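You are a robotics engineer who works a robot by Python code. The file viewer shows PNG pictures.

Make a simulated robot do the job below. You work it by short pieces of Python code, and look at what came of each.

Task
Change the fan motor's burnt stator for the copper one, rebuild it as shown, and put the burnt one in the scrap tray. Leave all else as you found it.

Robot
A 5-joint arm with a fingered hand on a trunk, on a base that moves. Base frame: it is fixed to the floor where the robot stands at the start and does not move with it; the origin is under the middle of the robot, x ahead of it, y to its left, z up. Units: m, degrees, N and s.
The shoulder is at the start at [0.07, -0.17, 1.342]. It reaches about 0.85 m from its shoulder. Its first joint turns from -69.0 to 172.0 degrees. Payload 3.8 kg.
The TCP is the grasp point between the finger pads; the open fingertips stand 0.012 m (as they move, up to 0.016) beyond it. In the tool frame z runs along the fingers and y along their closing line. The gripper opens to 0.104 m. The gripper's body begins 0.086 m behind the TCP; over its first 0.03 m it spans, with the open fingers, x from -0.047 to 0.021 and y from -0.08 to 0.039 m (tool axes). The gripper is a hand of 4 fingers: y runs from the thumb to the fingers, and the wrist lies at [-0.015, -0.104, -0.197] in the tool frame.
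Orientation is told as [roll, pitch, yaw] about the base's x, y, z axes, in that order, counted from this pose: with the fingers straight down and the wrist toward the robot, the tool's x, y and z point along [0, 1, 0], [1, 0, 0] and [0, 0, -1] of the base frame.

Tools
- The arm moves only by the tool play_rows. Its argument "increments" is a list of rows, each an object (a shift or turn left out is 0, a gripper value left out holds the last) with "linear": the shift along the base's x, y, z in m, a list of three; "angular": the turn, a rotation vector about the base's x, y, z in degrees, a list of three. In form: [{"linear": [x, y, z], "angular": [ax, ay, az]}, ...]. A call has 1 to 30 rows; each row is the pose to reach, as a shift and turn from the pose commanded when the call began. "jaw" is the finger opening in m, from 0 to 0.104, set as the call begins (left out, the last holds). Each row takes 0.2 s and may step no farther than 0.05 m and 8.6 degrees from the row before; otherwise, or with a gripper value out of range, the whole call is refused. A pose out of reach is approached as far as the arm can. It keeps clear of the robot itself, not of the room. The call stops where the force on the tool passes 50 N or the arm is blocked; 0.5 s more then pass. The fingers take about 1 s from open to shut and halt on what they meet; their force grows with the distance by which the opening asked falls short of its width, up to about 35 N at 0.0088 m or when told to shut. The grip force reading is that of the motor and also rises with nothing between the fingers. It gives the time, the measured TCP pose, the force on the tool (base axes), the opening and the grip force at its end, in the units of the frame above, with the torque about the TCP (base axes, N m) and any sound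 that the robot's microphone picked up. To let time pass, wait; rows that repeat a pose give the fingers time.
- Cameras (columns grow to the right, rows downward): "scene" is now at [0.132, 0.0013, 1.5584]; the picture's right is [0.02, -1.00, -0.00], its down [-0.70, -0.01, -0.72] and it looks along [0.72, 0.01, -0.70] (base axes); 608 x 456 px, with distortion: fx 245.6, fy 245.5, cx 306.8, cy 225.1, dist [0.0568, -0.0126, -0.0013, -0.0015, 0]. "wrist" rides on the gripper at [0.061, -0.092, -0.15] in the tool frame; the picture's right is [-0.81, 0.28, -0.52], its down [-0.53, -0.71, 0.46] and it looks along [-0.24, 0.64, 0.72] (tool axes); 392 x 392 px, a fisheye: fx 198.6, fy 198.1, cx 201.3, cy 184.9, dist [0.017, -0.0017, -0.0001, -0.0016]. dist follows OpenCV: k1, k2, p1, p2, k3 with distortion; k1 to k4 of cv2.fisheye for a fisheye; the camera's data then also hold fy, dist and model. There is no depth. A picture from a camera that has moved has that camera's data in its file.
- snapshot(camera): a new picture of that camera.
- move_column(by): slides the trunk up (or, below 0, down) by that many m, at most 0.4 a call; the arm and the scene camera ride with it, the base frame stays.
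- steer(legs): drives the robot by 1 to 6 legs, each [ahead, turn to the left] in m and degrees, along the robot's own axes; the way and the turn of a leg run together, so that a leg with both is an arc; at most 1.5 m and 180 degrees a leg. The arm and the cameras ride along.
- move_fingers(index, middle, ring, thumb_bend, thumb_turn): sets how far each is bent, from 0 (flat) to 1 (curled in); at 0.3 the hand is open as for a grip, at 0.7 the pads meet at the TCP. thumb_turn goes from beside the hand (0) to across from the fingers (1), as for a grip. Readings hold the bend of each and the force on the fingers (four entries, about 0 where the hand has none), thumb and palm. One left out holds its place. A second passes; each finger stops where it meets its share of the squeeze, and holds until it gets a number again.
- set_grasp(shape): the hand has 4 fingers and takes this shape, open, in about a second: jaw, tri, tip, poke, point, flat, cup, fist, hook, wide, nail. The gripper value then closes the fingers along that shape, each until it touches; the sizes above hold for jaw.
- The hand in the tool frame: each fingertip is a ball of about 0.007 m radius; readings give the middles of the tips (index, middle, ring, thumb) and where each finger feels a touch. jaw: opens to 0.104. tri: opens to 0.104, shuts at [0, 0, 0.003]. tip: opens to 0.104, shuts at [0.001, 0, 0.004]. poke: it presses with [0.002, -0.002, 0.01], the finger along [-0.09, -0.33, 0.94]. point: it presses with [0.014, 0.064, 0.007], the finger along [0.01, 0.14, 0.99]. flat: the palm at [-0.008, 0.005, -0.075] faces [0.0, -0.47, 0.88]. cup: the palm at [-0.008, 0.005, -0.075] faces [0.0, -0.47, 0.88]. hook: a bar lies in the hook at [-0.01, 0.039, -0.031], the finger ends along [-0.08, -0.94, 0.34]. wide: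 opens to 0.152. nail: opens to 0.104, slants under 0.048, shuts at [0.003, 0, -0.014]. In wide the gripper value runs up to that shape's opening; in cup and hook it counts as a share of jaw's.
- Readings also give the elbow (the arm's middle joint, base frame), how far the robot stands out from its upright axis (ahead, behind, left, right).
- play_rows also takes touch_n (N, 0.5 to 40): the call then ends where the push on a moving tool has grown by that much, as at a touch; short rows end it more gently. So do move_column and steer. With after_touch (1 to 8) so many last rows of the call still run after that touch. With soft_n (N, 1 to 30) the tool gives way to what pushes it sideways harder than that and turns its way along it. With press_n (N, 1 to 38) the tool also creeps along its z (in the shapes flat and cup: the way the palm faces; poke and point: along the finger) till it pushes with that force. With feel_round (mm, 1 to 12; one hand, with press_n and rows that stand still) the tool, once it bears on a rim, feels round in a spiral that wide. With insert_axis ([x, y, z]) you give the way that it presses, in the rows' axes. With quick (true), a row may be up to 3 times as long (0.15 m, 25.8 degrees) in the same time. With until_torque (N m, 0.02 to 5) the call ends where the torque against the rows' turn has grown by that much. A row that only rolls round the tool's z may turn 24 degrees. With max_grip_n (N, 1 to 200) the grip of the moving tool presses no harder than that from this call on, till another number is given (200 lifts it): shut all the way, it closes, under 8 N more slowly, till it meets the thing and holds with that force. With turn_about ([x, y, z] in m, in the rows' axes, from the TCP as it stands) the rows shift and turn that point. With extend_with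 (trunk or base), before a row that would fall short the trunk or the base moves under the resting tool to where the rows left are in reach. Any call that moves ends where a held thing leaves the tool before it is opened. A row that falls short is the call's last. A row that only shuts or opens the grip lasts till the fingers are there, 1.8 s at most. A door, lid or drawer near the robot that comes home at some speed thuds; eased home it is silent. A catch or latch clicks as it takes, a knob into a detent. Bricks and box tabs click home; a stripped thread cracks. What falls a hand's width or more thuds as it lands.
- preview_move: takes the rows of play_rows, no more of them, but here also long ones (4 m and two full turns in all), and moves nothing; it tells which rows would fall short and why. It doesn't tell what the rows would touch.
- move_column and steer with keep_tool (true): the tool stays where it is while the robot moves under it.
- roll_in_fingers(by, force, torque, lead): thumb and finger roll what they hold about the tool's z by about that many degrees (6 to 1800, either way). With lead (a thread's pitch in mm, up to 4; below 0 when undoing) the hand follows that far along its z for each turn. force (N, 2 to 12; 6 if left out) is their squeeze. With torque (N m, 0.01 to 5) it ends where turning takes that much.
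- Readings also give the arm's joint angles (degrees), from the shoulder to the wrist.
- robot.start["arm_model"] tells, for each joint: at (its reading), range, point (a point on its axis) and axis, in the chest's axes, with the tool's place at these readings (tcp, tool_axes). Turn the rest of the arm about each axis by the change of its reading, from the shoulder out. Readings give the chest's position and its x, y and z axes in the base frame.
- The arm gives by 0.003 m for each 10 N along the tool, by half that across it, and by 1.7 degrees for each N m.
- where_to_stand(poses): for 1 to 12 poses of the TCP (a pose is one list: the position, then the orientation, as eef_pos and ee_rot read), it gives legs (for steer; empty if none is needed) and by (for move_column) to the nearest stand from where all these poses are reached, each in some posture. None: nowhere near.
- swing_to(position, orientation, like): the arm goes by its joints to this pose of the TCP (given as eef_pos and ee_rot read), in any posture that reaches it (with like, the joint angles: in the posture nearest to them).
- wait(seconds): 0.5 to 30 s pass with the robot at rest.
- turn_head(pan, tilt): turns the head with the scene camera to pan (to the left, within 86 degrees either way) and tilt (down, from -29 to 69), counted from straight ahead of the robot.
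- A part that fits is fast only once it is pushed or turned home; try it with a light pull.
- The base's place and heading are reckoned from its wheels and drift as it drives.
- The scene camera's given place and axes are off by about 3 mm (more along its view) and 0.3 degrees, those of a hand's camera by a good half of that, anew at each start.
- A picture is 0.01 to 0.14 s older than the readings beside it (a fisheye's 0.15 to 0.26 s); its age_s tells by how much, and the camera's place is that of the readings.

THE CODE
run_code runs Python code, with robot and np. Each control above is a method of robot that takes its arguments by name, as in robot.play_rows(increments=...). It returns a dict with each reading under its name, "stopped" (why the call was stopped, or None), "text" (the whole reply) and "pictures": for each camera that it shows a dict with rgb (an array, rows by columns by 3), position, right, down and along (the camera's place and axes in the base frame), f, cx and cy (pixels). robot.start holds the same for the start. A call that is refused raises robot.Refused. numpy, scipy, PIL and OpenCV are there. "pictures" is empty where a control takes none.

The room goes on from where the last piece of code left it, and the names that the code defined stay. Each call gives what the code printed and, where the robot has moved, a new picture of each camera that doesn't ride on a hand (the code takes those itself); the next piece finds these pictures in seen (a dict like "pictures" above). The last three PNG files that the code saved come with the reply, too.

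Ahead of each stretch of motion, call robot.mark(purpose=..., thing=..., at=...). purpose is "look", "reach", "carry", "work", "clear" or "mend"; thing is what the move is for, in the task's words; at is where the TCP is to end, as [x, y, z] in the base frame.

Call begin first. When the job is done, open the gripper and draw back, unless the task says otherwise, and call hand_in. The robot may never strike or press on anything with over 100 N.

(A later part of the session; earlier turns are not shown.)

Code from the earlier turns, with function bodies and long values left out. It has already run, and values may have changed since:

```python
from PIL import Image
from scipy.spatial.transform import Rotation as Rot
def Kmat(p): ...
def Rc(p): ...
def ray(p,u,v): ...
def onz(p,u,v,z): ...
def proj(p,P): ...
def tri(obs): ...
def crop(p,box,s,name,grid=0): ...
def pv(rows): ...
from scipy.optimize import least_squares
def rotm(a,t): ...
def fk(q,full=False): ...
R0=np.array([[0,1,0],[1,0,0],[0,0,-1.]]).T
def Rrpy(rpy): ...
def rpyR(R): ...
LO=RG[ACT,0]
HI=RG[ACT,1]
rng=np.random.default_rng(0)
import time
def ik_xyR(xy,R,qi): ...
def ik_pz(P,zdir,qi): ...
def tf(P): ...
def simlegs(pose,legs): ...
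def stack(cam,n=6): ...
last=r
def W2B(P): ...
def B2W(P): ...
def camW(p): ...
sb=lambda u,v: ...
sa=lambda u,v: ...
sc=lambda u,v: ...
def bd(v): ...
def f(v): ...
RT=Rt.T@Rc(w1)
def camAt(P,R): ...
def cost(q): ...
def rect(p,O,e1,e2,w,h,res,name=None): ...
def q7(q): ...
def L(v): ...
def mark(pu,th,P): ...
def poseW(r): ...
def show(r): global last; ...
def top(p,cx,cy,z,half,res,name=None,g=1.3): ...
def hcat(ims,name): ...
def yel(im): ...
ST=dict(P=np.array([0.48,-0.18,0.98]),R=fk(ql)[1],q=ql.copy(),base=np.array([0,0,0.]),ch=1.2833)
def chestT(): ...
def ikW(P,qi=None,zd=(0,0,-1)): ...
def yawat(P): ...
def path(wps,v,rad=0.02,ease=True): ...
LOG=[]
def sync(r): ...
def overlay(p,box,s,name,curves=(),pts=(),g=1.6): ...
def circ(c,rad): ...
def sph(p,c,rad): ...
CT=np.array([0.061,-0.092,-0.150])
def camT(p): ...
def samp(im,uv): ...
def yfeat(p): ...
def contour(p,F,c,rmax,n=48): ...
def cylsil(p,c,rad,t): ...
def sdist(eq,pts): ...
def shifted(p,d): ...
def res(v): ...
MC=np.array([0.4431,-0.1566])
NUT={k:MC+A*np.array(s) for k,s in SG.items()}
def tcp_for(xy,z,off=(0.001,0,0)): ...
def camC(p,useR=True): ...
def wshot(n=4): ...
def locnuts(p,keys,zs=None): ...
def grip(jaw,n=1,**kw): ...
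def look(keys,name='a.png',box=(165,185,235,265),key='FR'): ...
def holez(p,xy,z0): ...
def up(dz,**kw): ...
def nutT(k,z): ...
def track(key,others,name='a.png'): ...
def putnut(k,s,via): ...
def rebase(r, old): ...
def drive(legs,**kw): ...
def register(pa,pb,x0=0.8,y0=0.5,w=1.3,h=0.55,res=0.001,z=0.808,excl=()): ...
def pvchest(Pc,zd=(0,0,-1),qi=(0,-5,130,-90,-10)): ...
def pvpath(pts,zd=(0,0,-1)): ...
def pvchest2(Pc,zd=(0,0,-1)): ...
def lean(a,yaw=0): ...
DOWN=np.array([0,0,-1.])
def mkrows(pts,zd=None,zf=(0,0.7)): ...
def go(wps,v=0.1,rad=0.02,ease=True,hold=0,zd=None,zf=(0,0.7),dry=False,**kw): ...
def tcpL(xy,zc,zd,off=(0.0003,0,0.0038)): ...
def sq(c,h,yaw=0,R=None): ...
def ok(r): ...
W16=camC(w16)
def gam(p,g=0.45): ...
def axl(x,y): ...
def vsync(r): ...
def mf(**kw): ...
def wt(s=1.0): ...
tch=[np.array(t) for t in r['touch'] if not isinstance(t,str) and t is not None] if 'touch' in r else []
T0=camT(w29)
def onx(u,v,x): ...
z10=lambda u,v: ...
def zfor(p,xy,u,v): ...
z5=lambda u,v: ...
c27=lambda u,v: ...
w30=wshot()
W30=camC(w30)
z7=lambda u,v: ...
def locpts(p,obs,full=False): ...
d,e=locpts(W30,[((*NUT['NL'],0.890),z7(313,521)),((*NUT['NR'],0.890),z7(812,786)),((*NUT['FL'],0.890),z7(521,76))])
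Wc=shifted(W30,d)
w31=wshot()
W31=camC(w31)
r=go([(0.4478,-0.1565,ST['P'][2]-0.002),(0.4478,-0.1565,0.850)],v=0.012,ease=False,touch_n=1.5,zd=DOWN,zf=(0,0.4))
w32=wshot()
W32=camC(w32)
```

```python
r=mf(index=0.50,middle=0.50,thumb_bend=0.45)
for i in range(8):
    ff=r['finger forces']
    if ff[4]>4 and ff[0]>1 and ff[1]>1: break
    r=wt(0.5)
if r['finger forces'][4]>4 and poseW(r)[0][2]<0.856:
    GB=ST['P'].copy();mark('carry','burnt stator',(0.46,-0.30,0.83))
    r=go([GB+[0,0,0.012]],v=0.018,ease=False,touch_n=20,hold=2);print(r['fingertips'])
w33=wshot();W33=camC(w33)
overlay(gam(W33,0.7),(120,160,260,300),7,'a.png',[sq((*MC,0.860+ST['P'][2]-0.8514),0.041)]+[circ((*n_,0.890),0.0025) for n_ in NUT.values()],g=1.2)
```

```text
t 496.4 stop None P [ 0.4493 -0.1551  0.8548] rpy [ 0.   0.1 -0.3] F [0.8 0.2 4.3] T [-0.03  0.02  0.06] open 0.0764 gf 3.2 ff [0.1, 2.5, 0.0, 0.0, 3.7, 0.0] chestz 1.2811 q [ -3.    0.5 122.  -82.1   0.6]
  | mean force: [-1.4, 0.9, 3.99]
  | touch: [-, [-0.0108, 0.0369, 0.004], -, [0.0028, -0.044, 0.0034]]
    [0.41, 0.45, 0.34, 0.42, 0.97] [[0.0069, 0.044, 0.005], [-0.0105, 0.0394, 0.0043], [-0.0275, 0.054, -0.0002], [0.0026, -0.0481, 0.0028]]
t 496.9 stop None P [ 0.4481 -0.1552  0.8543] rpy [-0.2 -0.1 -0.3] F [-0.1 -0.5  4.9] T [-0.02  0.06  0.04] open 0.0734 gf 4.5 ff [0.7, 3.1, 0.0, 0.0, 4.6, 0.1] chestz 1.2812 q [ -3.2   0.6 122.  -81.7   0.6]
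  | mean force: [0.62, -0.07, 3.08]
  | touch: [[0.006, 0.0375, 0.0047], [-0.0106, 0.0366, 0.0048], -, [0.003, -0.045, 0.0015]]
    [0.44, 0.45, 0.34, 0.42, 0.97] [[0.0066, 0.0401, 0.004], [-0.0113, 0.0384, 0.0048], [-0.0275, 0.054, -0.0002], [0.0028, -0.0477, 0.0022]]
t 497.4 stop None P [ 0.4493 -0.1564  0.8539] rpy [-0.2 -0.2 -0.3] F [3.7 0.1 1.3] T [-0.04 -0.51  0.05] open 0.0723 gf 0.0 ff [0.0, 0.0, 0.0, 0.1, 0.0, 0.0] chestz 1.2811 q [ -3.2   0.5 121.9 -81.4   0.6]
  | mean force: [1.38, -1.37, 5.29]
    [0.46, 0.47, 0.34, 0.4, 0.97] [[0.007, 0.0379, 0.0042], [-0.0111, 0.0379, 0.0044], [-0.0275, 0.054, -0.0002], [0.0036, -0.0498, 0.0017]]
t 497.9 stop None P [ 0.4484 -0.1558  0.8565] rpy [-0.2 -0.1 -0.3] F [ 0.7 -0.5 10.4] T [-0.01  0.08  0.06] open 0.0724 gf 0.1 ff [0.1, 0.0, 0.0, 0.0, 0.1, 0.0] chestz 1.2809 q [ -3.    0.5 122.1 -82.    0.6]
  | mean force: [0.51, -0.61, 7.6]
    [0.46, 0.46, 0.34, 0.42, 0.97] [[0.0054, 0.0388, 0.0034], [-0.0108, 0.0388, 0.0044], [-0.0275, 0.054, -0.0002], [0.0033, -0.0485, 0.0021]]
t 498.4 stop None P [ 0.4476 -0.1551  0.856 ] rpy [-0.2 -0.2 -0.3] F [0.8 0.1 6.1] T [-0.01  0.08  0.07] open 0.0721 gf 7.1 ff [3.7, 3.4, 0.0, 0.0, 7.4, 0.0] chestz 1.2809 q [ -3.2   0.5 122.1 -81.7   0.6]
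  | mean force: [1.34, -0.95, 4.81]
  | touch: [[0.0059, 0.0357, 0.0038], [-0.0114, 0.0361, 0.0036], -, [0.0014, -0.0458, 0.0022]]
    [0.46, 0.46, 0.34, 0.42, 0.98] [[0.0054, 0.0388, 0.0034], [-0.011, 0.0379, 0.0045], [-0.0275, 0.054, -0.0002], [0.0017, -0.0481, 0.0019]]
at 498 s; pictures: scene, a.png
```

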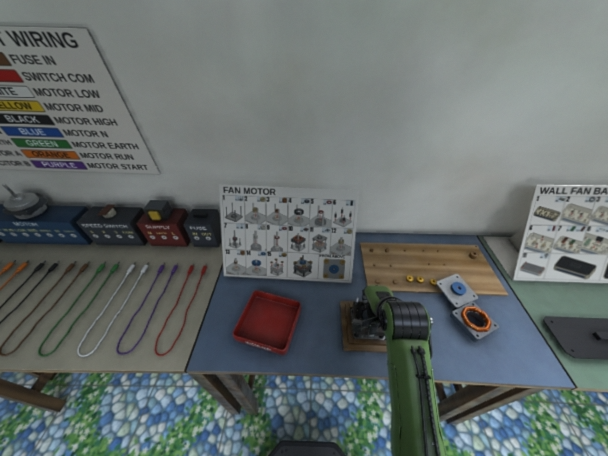

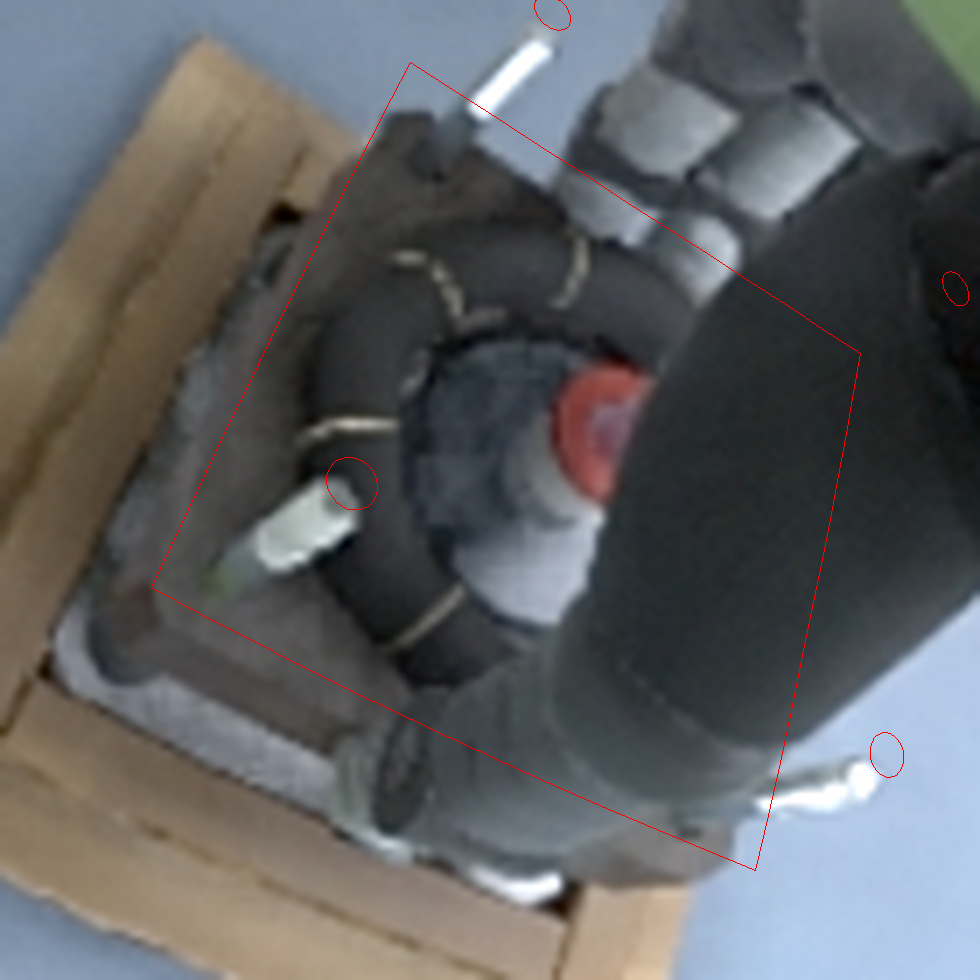

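```python
mark('carry','burnt stator',(0.46,-0.30,0.83))
r=go([ST['P']+[0,0,0.020]],v=0.05,ease=False,hold=2);print(r['fingertips'],r['bend'])
w33=wshot();W33=camC(w33)
overlay(gam(W33,0.7),(120,160,260,300),7,'a.png',[sq((*MC,0.875),0.041)]+[circ((*n_,0.890),0.0025) for n_ in NUT.values()],g=1.2)
```

```text
t 500.1 stop stopped in row 5: the held thing left the tool; the commanded pose is now the measured one P [ 0.4474 -0.1562  0.8778] rpy [ 0.   0.2 -0.4] F [-0.1 -0.6  0.9] T [-0.02  0.06  0.03] open 0.0596 gf 0.1 ff [0.1, 0.0, 0.1, 0.0, 0.0, 0.0] chestz 1.2812 q [ -1.3   0.5 125.1 -86.9   0.7]
  | mean force: [0.35, 0.63, 10.12]
  | joints allow a turn about the tool's z of: [0.0, 0.0]
  | stopped in row 5: the held thing left the tool; the commanded pose is now the measured one
  cmd [ 0.4477 -0.1562  0.8768] [ 0.   0.2 -0.4] fk [ 0.448  -0.1561  0.8768]
[[0.0064, 0.033, 0.0042], [-0.0107, 0.033, 0.0036], [-0.0275, 0.054, -0.0002], [0.002, -0.0418, 0.0029]] [0.5, 0.5, 0.34, 0.46, 0.98]
at 500 s; pictures: scene, a.png
```

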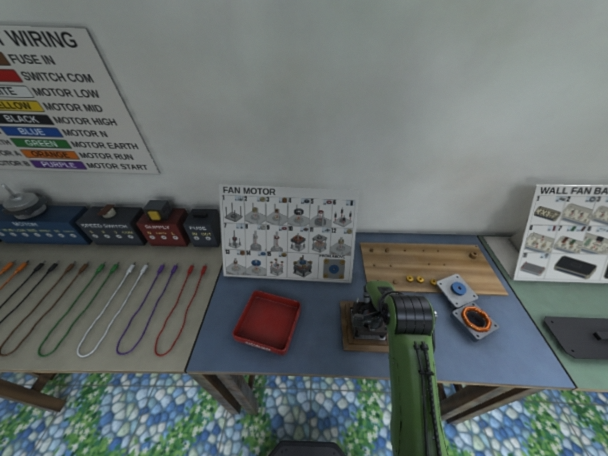

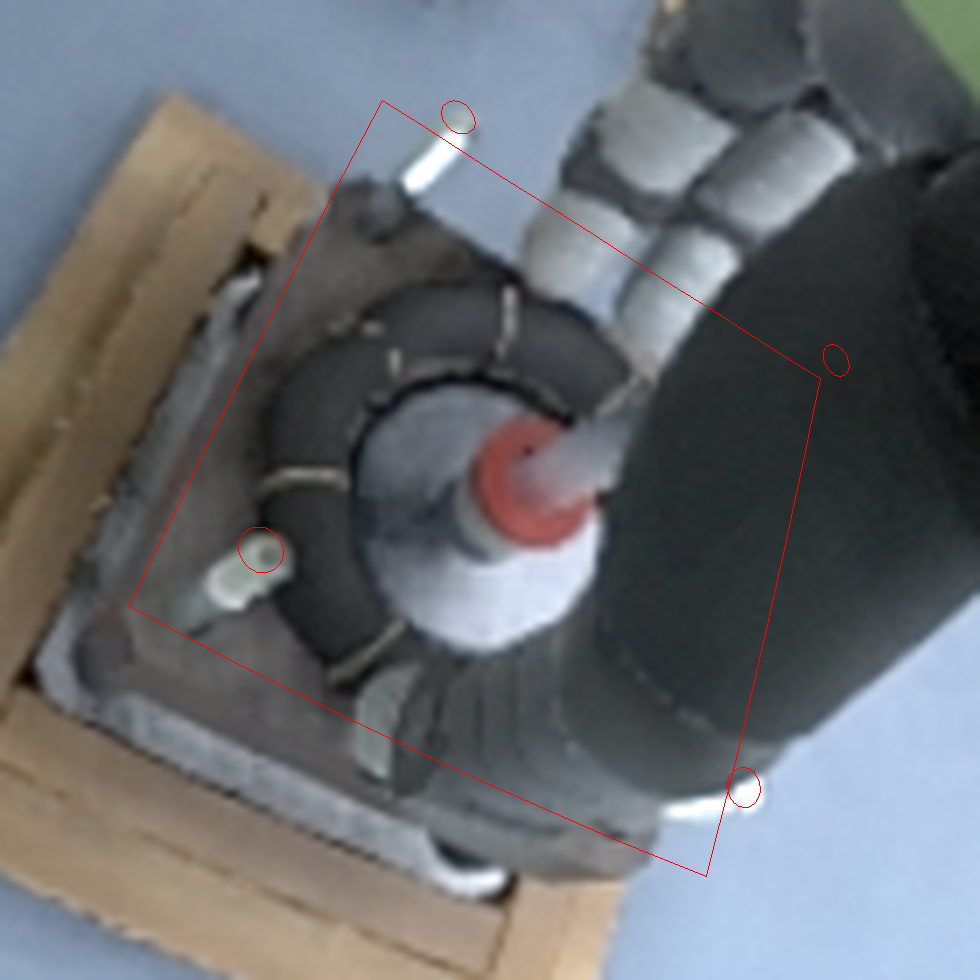

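```python
def Rlean(yaw,rho,pitch=0):
    # hand with closing line along yaw, wrist leaning to its right by rho
    return rotm([0,0,1],np.radians(yaw))@rotm([0,1,0],np.radians(pitch))@rotm([1,0,0],np.radians(rho))@R0
def solve_stand(P,R,n=40,dx=0.0):
    sols=[]
    for k in range(n):
        q=rng.uniform(LO,HI);x0=np.r_[q,rng.uniform(-20,60)]
        def f(v):
            Rb=rotm([0,0,1],np.radians(v[5]));Pp,Rr=fk(v[:5]);return np.r_[((Rb@Pp)[:2]+[dx,0]-P[:2])*3,Rot.from_matrix(Rb@Rr@R.T).as_rotvec()]
        rr=least_squares(f,x0,bounds=(np.r_[LO[0],-8,LO[2:],-40],np.r_[HI,90]),x_scale=50,max_nfev=60) if q[1]>-8 else None
        if rr is not None and rr.cost<1e-8:
            ch=P[2]-fk(rr.x[:5])[0][2];sols.append(np.r_[rr.x,ch])
    return np.array(sols)
t0=time.time()
for yaw in (0,90,-90):
    for rho in (25,-38):
        s_=solve_stand(np.array([*MC,0.848]),Rlean(yaw,rho),n=30)
        print(yaw,rho,len(s_))
        if len(s_): print(s_[np.argsort(s_[:,5])][::max(1,len(s_)//6)].round(2))
print(time.time()-t0)
```

```text
0 25 7
[[-20.17 144.59 138.17 -12.84 165.78   0.25   0.99]
 [-46.53  93.73 132.85 -33.76 121.92  16.09   1.2 ]
 [-42.82  43.7   97.03 -12.09  85.05  34.37   1.41]
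 [-38.77  36.9   84.27  -4.14  80.51  37.88   1.46]
 [-37.66  35.53  81.04  -2.17  79.61  38.66   1.47]
 [-37.19  35.01  79.71  -1.36  79.27  38.97   1.48]
 [-30.55  29.53  61.69   9.39  75.75  42.69   1.53]]
0 -38 5
[[ -44.62   60.87  141.97 -114.72   74.45   49.14    1.22]
 [ -44.69   60.89  141.93 -114.68   74.53   49.17    1.22]
 [ -45.59   61.03  141.47 -114.08   75.61   49.66    1.22]
 [ -64.25   59.83  129.8  -100.64   98.69   64.42    1.29]
 [ -64.96   59.55  129.27 -100.05   99.6    65.22    1.29]]
90 25 6
[[-33.47 136.42 100.65  64.78  94.17  14.42   1.  ]
 [-21.49 137.66  97.33  76.43 102.97  15.19   0.91]
 [-10.42 137.25  89.57  89.99 113.05  18.82   0.81]
 [-52.67 127.93  98.41  51.22  81.62  19.67   1.15]
 [-54.4  126.5   97.78  50.32  80.45  20.69   1.16]
 [-64.72 113.07  92.    46.6   72.46  30.66   1.24]]
90 -38 12
[[-13.39 130.43 139.84  -0.58  55.32   2.87   0.98]
 [-32.19 113.47 139.79 -13.9   34.73   7.     1.09]
 [-37.19 106.16 138.15 -15.77  27.51   9.33   1.13]
 [-46.7   84.51 129.91 -14.51   9.07  17.44   1.22]
 [-46.64  39.87  86.21  13.36 -17.87  42.89   1.44]
 [-38.62  30.42  61.38  28.17 -21.76  51.07   1.52]]
-90 25 4
[[ -38.19   43.18  131.24 -114.89  166.52   47.12    1.28]
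 [ -38.71   43.08  130.6  -114.12  167.17   47.58    1.29]
 [ -49.35   31.65   96.98  -82.75 -171.96   71.75    1.44]
 [ -49.31   31.29   96.04  -82.05 -171.65   72.34    1.45]]
-90 -38 4
[[  16.3    22.16   38.79 -103.85   99.82   38.94    1.48]
 [  18.97   22.26   30.06  -98.05  100.13   40.22    1.49]
 [  19.15   22.28   29.5   -97.69  100.15   40.31    1.49]
 [  27.14   23.78    7.01  -83.87  100.09   43.98    1.51]]
28.578099966049194
at 500 s; pictures: none, as the robot has not moved
```

```python
import inspect
w34=wshot(6);W34=camC(w34);p=stack('scene',8);P15=camW(p)
Image.fromarray(np.clip(gam(w34)['rgb'],0,255).astype(np.uint8)).resize((1000,1000),Image.LANCZOS).save('a.png')
Image.fromarray(np.clip(p['rgb'],0,255).astype(np.uint8)).resize((1216,912),Image.LANCZOS).save('b.png')
Image.fromarray(np.clip(gam(W16)['rgb'],0,255).astype(np.uint8)).resize((1000,1000),Image.LANCZOS).save('c.png')
print(CT,RT)
```

```text
[ 0.061 -0.092 -0.15 ] [[-0.8111 -0.5316 -0.2441]
 [ 0.2725 -0.7127  0.6464]
 [-0.5176  0.4577  0.7229]]
at 500 s; pictures: a.png, b.png, c.png
```

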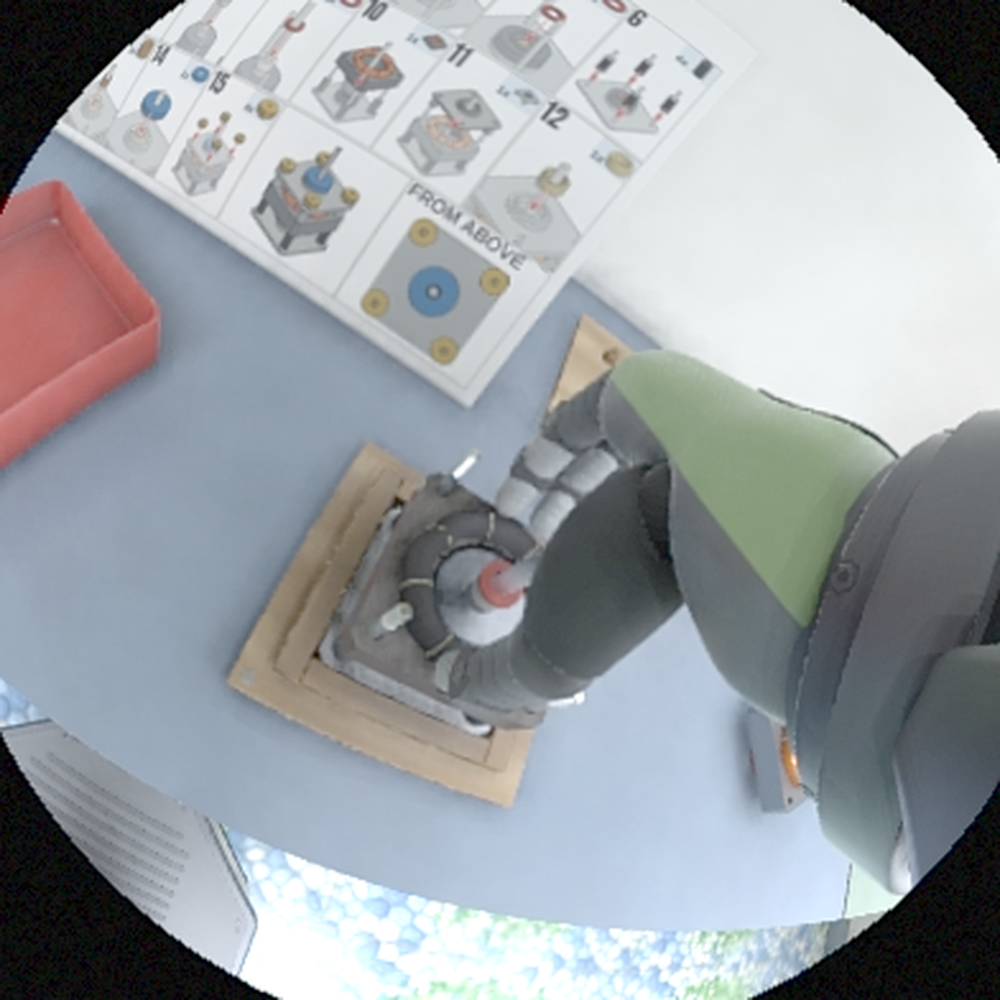

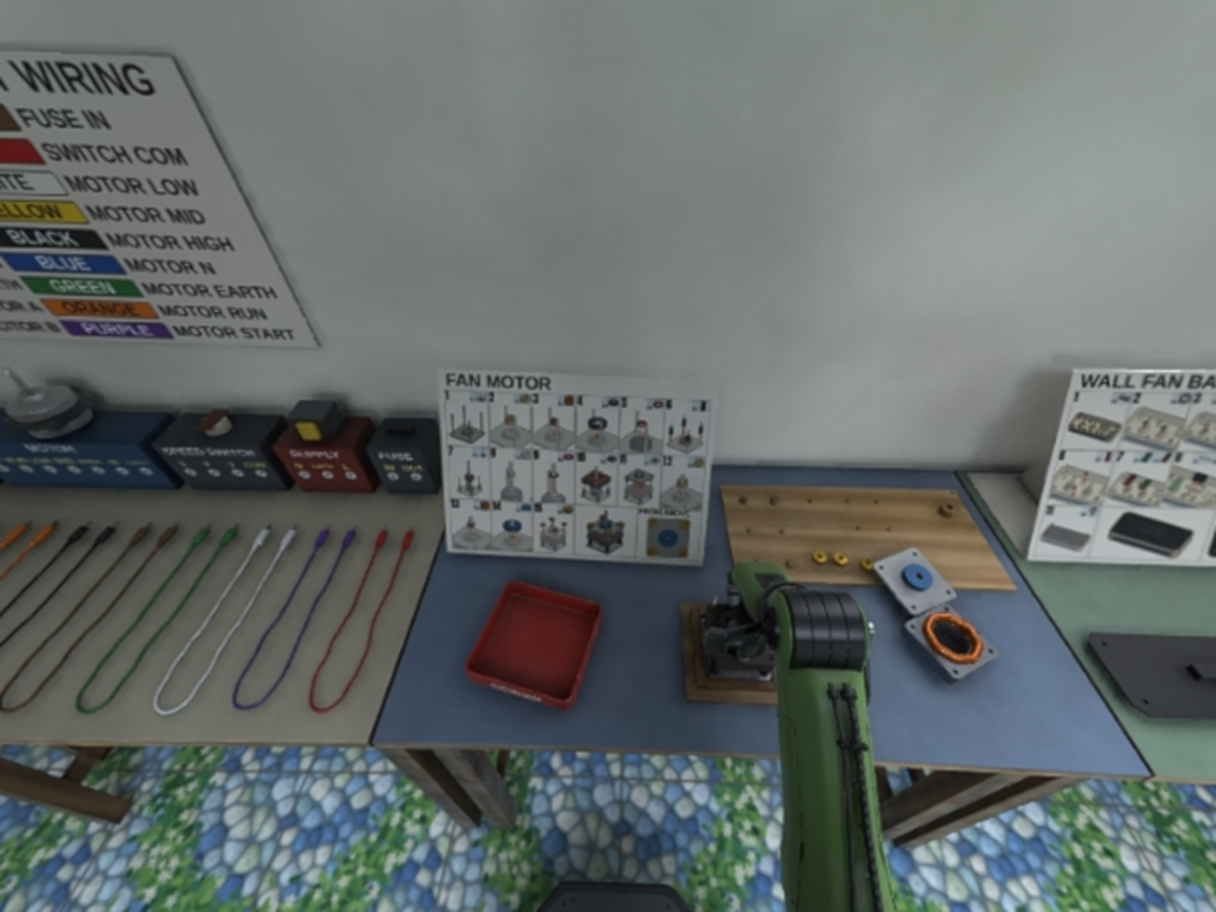

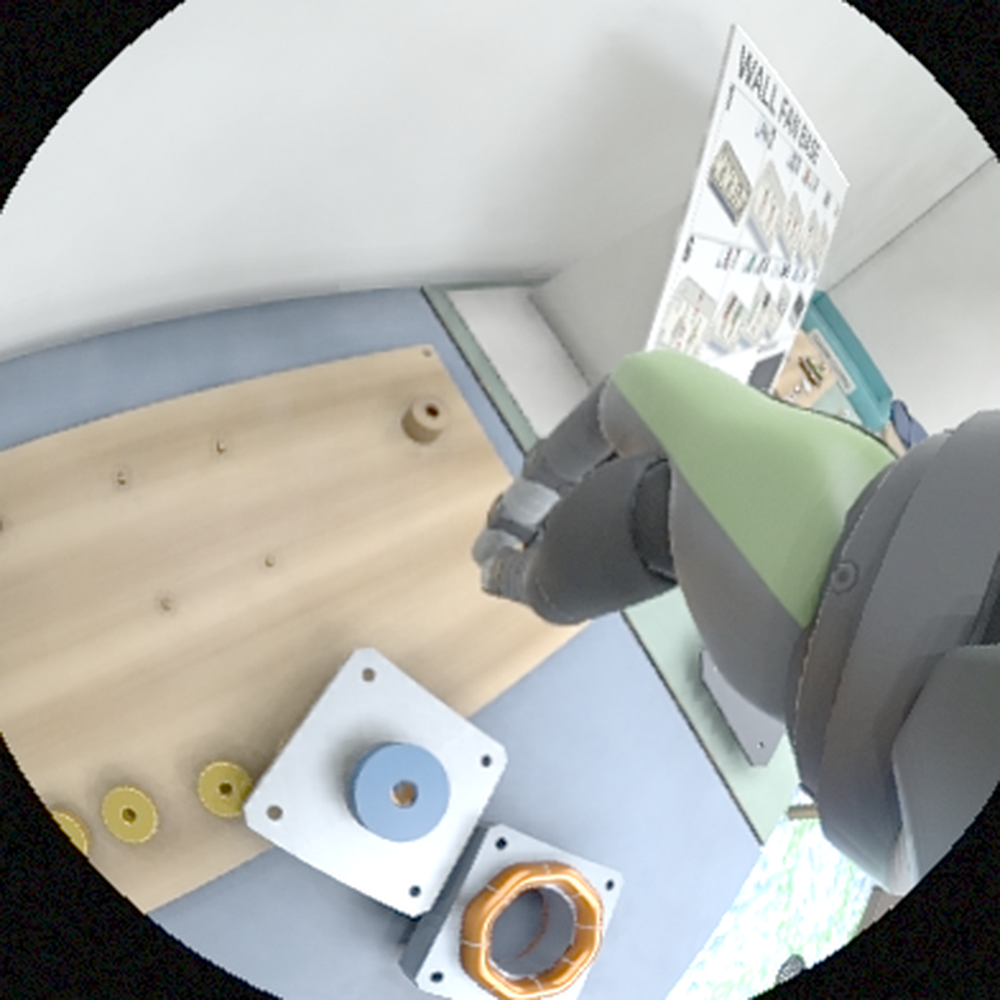

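```python
print(tch); print(T0)
for l in LOG: print(str(l)[:200])
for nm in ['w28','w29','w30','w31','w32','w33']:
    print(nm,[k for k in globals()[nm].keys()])
ims=[np.array(crop(gam(globals()[n]),(120,150,250,310),3,'t.png')) for n in ['w28','w29','w30']]
ims2=[np.array(crop(gam(globals()[n]),(120,150,250,310),3,'t.png')) for n in ['w31','w32','w33']]
Image.fromarray(np.vstack([np.hstack(ims),np.hstack(ims2)])).save('a.png')
```

```text
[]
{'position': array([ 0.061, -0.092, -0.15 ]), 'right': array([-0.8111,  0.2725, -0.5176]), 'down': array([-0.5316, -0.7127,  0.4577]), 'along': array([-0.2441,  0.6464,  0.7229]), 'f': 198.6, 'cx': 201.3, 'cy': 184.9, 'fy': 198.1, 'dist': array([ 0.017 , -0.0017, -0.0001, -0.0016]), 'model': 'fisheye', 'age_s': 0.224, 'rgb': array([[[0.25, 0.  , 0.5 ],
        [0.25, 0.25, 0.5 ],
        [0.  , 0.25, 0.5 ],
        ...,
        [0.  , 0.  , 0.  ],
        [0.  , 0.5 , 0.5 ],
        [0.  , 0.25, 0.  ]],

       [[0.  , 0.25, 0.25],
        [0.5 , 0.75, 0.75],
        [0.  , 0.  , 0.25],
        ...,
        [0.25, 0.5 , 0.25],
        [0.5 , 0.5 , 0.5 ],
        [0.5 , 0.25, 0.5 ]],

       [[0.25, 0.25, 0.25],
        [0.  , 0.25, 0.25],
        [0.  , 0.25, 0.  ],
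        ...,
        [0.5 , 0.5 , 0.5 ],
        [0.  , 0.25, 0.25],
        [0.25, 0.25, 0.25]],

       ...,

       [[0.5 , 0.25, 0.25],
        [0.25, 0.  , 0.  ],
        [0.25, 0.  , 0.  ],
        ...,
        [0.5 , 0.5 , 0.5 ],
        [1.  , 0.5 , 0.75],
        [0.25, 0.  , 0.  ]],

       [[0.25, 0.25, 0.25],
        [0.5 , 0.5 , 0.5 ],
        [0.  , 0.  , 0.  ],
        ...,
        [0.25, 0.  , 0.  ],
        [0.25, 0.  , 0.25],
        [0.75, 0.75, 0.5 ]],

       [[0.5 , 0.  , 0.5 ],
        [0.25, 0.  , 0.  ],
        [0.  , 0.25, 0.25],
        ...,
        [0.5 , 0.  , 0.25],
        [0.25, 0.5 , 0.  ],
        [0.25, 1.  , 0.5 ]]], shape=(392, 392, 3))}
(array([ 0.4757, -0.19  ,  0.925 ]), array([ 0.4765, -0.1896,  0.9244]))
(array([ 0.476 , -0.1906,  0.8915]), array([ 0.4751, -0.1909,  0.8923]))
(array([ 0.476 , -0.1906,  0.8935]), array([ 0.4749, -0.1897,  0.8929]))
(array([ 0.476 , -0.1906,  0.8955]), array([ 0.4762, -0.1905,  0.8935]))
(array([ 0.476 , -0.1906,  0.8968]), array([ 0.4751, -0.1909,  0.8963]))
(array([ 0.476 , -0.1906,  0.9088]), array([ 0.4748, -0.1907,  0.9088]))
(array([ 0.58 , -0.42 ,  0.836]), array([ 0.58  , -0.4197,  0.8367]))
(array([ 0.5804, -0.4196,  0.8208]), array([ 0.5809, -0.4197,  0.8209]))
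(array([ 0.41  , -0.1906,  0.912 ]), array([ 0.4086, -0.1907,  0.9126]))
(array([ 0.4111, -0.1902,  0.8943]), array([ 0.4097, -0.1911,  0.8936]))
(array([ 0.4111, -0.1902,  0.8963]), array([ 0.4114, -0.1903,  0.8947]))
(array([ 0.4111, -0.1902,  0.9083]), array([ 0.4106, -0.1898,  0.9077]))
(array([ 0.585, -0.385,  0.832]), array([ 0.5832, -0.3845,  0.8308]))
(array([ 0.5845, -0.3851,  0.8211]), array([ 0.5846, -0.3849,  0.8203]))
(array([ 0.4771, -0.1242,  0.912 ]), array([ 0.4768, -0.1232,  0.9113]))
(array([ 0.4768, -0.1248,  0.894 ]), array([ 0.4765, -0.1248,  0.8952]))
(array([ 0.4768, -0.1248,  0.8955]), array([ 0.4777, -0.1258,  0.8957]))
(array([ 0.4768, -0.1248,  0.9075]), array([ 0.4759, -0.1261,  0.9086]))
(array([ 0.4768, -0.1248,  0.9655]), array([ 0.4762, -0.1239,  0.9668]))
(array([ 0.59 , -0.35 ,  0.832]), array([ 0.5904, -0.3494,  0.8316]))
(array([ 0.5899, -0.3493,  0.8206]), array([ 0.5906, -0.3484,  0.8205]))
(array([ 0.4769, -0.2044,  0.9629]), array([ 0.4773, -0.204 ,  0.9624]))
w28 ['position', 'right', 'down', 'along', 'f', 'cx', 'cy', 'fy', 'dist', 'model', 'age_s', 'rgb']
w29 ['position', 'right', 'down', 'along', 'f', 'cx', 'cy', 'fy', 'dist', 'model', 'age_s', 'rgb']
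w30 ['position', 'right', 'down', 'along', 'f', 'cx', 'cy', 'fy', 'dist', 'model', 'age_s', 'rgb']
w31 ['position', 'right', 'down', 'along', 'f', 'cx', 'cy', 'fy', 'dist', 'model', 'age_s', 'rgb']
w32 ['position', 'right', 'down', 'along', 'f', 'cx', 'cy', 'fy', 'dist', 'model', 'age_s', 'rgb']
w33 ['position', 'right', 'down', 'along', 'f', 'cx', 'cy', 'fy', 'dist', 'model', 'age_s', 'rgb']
at 500 s; pictures: t.png, a.png
```

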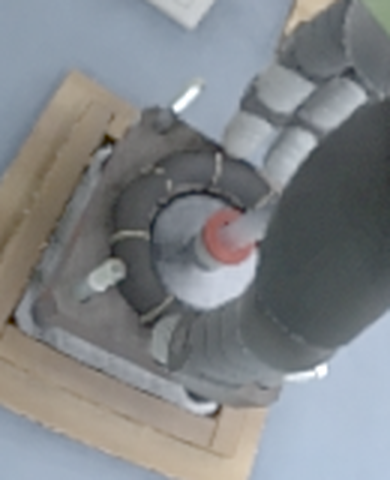

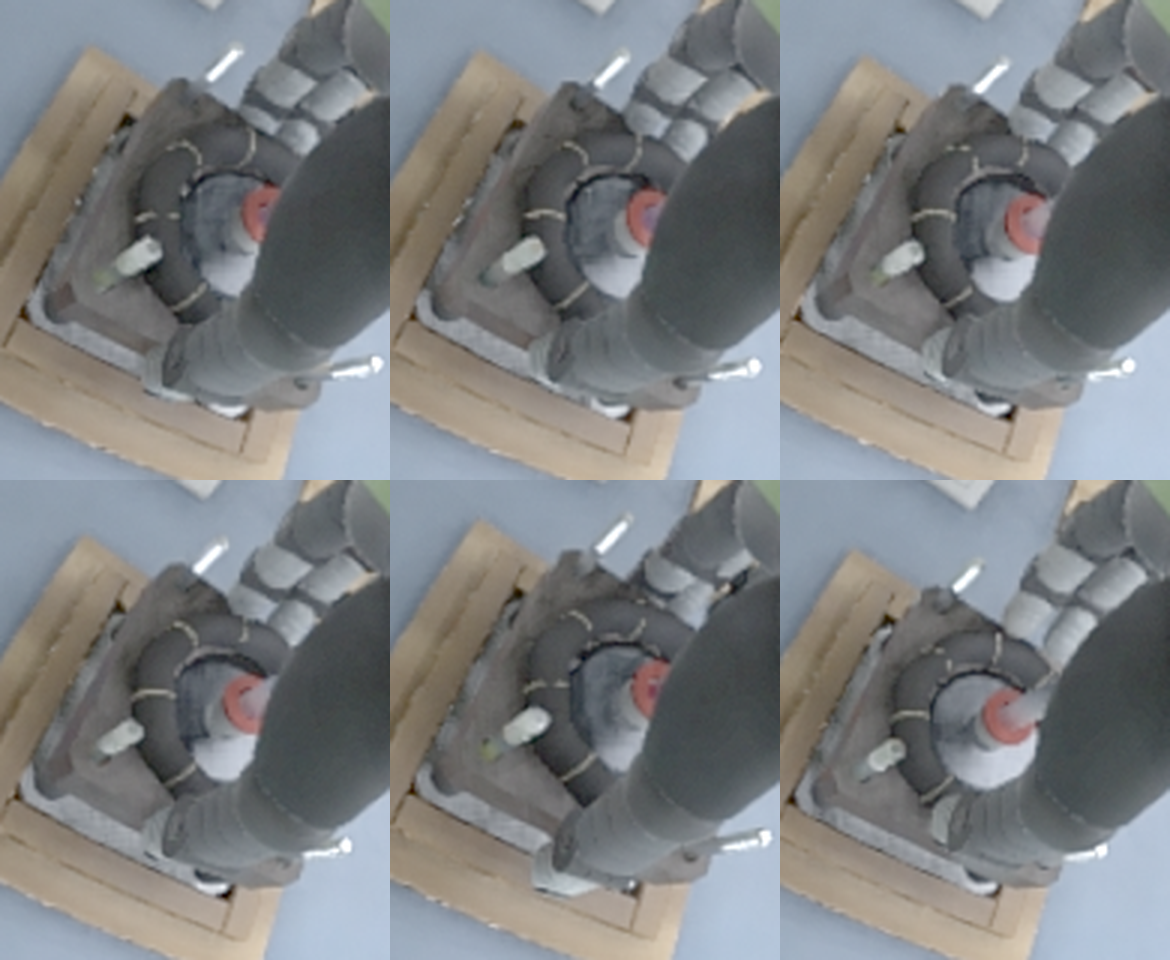

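```python
G=np.array([0.4470,-0.1560,0.853])
mark('mend','burnt stator',G)
r=mf(index=0.35,middle=0.35,ring=0.22,thumb_bend=0.29,thumb_turn=1.0);vsync(r)
ST['zd']=DOWN.copy() if hasattr(DOWN,'copy') else np.array(DOWN,float)
r=go([G],v=0.025,ease=False,hold=1,touch_n=6,max_grip_n=35)
print(r['fingertips'],r['bend'])
w35=wshot(4);W35=camC(w35)
overlay(gam(W35),(110,140,260,320),5,'a.png',curves=[sq((*MC,0.860),0.041),sq((*MC,0.840),0.041)],g=1)
```

```text
t 501.3 stop None P [ 0.4473 -0.1562  0.8773] rpy [ 0.  -0.1 -0.4] F [-0.5 -0.7 -0.5] T [ 0.01 -0.03  0.  ] open 0.097 gf 0.1 ff [0.1, 0.1, 0.1, 0.0, 0.1, 0.1] chestz 1.2813 q [ -1.5   0.5 125.1 -86.5   0.7]
  | mean force: [0.09, -0.11, 0.32]
    [0.36, 0.35, 0.22, 0.29, 0.97] [[0.0052, 0.0498, 0.0041], [-0.0108, 0.0533, 0.0039], [-0.0291, 0.0713, -0.0037], [-0.0001, -0.061, 0.0017]]
  sync [ 0.4481 -0.156   0.8762] [ 0.   -0.1  -0.38]
t 502.7 stop None P [ 0.4472 -0.1571  0.8535] rpy [ 0.  -0.1 -0.4] F [-0.2 -0.   1.1] T [-0.03  0.01 -0.02] open 0.099 gf 0.4 ff [0.0, 0.1, 0.0, 0.0, 0.0, 0.6] chestz 1.2813 q [ -3.4   0.6 121.9 -81.5   0.8]
  | joints allow a turn about the tool's z of: [0.0, 0.0]
  cmd [ 0.447 -0.156  0.853] [ 0.  -0.  -0.4] fk [ 0.4471 -0.1569  0.8526]
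[[0.0066, 0.0519, 0.0037], [-0.0108, 0.0533, 0.0039], [-0.0291, 0.0713, -0.0037], [-0.0001, -0.061, 0.0017]] [0.35, 0.35, 0.22, 0.29, 0.97]
at 503 s; pictures: scene, a.png
```

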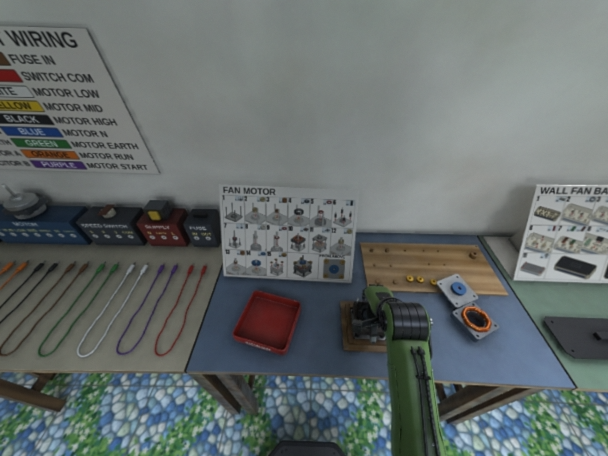

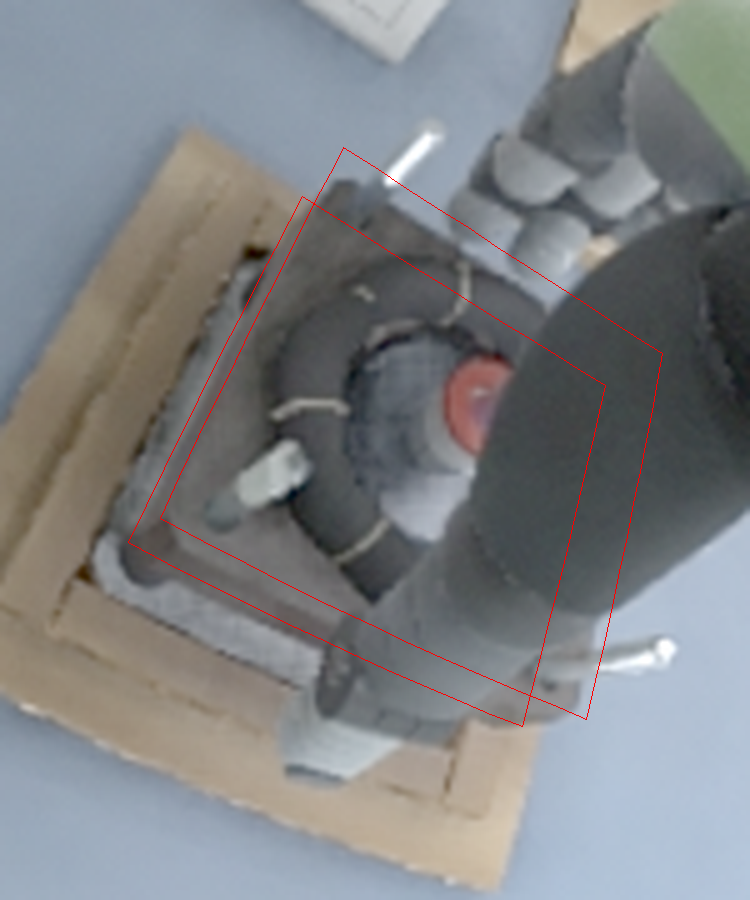

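```python
w35=wshot(6);W35=camC(w35);print(w35['age_s'])
st=[np.array([[*NUT[k],0.860],[*NUT[k],0.890]]) for k in NUT]
def tipsW(r): return [ST['P']+ST['R']@np.array(t) for t in r['fingertips']]
overlay(gam(W35),(110,140,260,320),5,'a.png',curves=[sq((*MC,0.860),0.041)]+st+[sph(W35,t,0.007) for t in tipsW(last)],g=1)
```

```text
0.235
at 503 s; pictures: a.png
```

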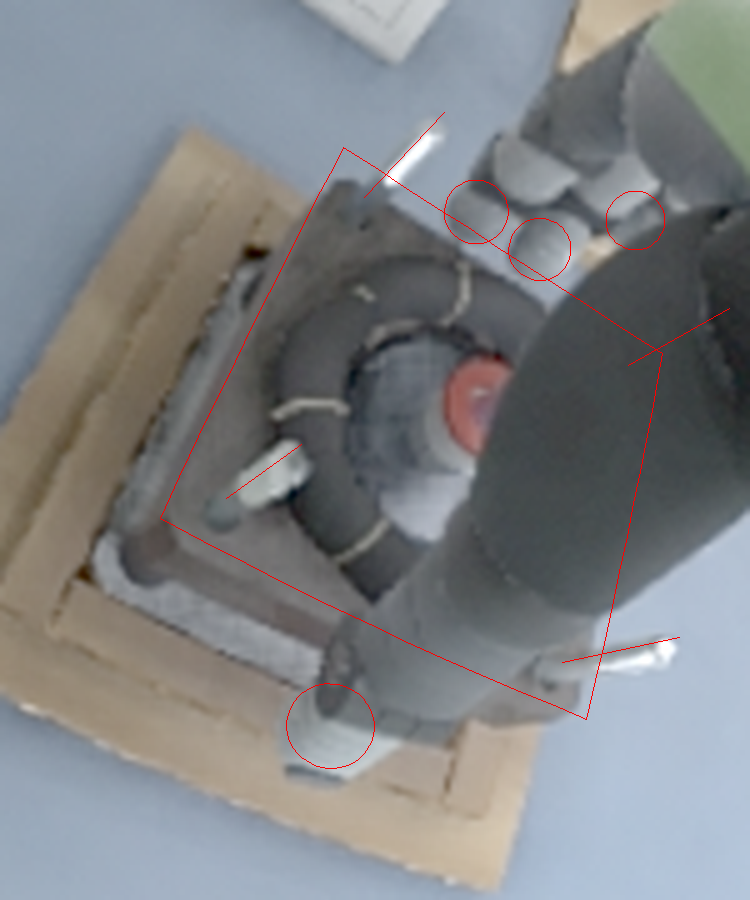

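```python
r=mf(index=0.53,middle=0.53,thumb_bend=0.51);print(r['text'])
w36=wshot(6);W36=camC(w36)
overlay(gam(W36),(110,140,260,320),5,'a.png',curves=[sph(W36,t,0.007) for t in tipsW(last)],g=1)
```

```text
t 504.0 stop None P [ 0.448  -0.1549  0.8579] rpy [-0.1 -0.2 -0.3] F [-0.8 -1.1 13.2] T [-0.02  0.3   0.06] open 0.0714 gf 0.1 ff [0.0, 0.0, 0.0, 0.0, 0.0, 0.1] chestz 1.2814 q [ -3.1   0.5 122.4 -82.2   0.7]
  | mean force: [-0.52, 0.27, 4.11]
    [0.44, 0.45, 0.22, 0.47, 0.99] [[0.0066, 0.0399, 0.0045], [-0.0113, 0.0395, 0.0047], [-0.0291, 0.0713, -0.0037], [-0.0002, -0.0461, 0.0031]]
t: 504.0
eef_pos: [0.9504, 0.011, 0.8579]
ee_rot: [-0.1, -0.2, -27.4]
force: [-1.2, -0.6, 13.2]
mean force: [-0.52, 0.27, 4.11]
wrist_torque: [0.12, 0.27, 0.06]
opening: 0.0714
grasp_force: 0.1
shape: fingers
bend: [0.44, 0.45, 0.22, 0.47, 0.99]
finger forces: [0.0, 0.0, 0.0, 0.0, 0.0, 0.1]
fingertips: [[0.0066, 0.0399, 0.0045], [-0.0113, 0.0395, 0.0047], [-0.0291, 0.0713, -0.0037], [-0.0002, -0.0461, 0.0031]]
joint angles: [-3.1, 0.5, 0.0, 122.4, 0.0, -82.2, 0.7]
elbow: [0.6159, 0.1614, 0.9393]
trunk travel left (down, up): [-0.735, 0.205]
robot x, y, heading: [0.6205, 0.3538, -26.6]
stands out: [0.526, 0.272, 0.309, 0.309]
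chest position: [0.6215, 0.3557, 1.2814]
chest axes: [[0.8915, -0.4531, 0.001], [0.4531, 0.8915, -0.0002], [-0.0008, 0.0007, 1.0]]
head pan, tilt: [1.2, 44.2]
at 504 s; pictures: scene, a.png
```

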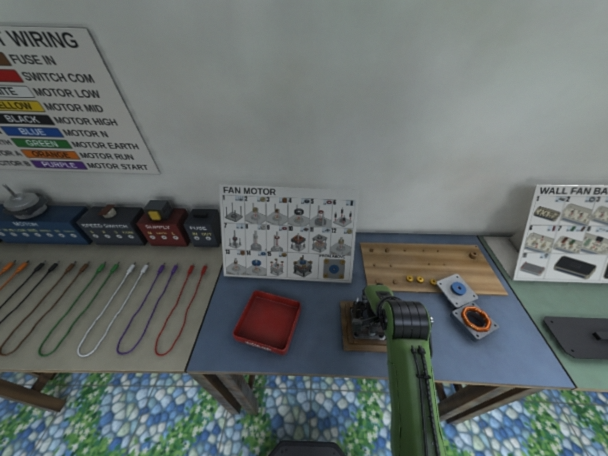

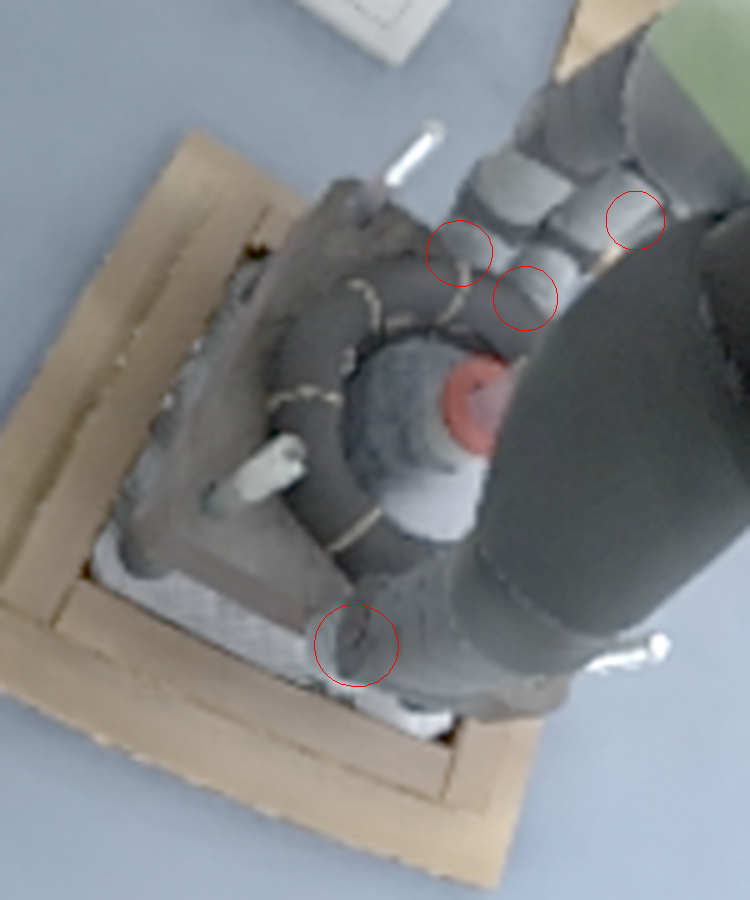

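```python
r=robot.snapshot(camera='wrist');print(r['text'])
w36=wshot(8);W36=camC(w36)
a=np.array(crop(gam(w35),(130,160,260,310),6,'t.png'));b=np.array(crop(gam(w36),(130,160,260,310),6,'t.png'));hcat([a,b],'a.png')
p=stack('scene',12);crop(gam(p,0.6),(335,280,415,360),12,'b.png')
```

```text
taken
at 504 s; pictures: t.png, a.png, b.png
```

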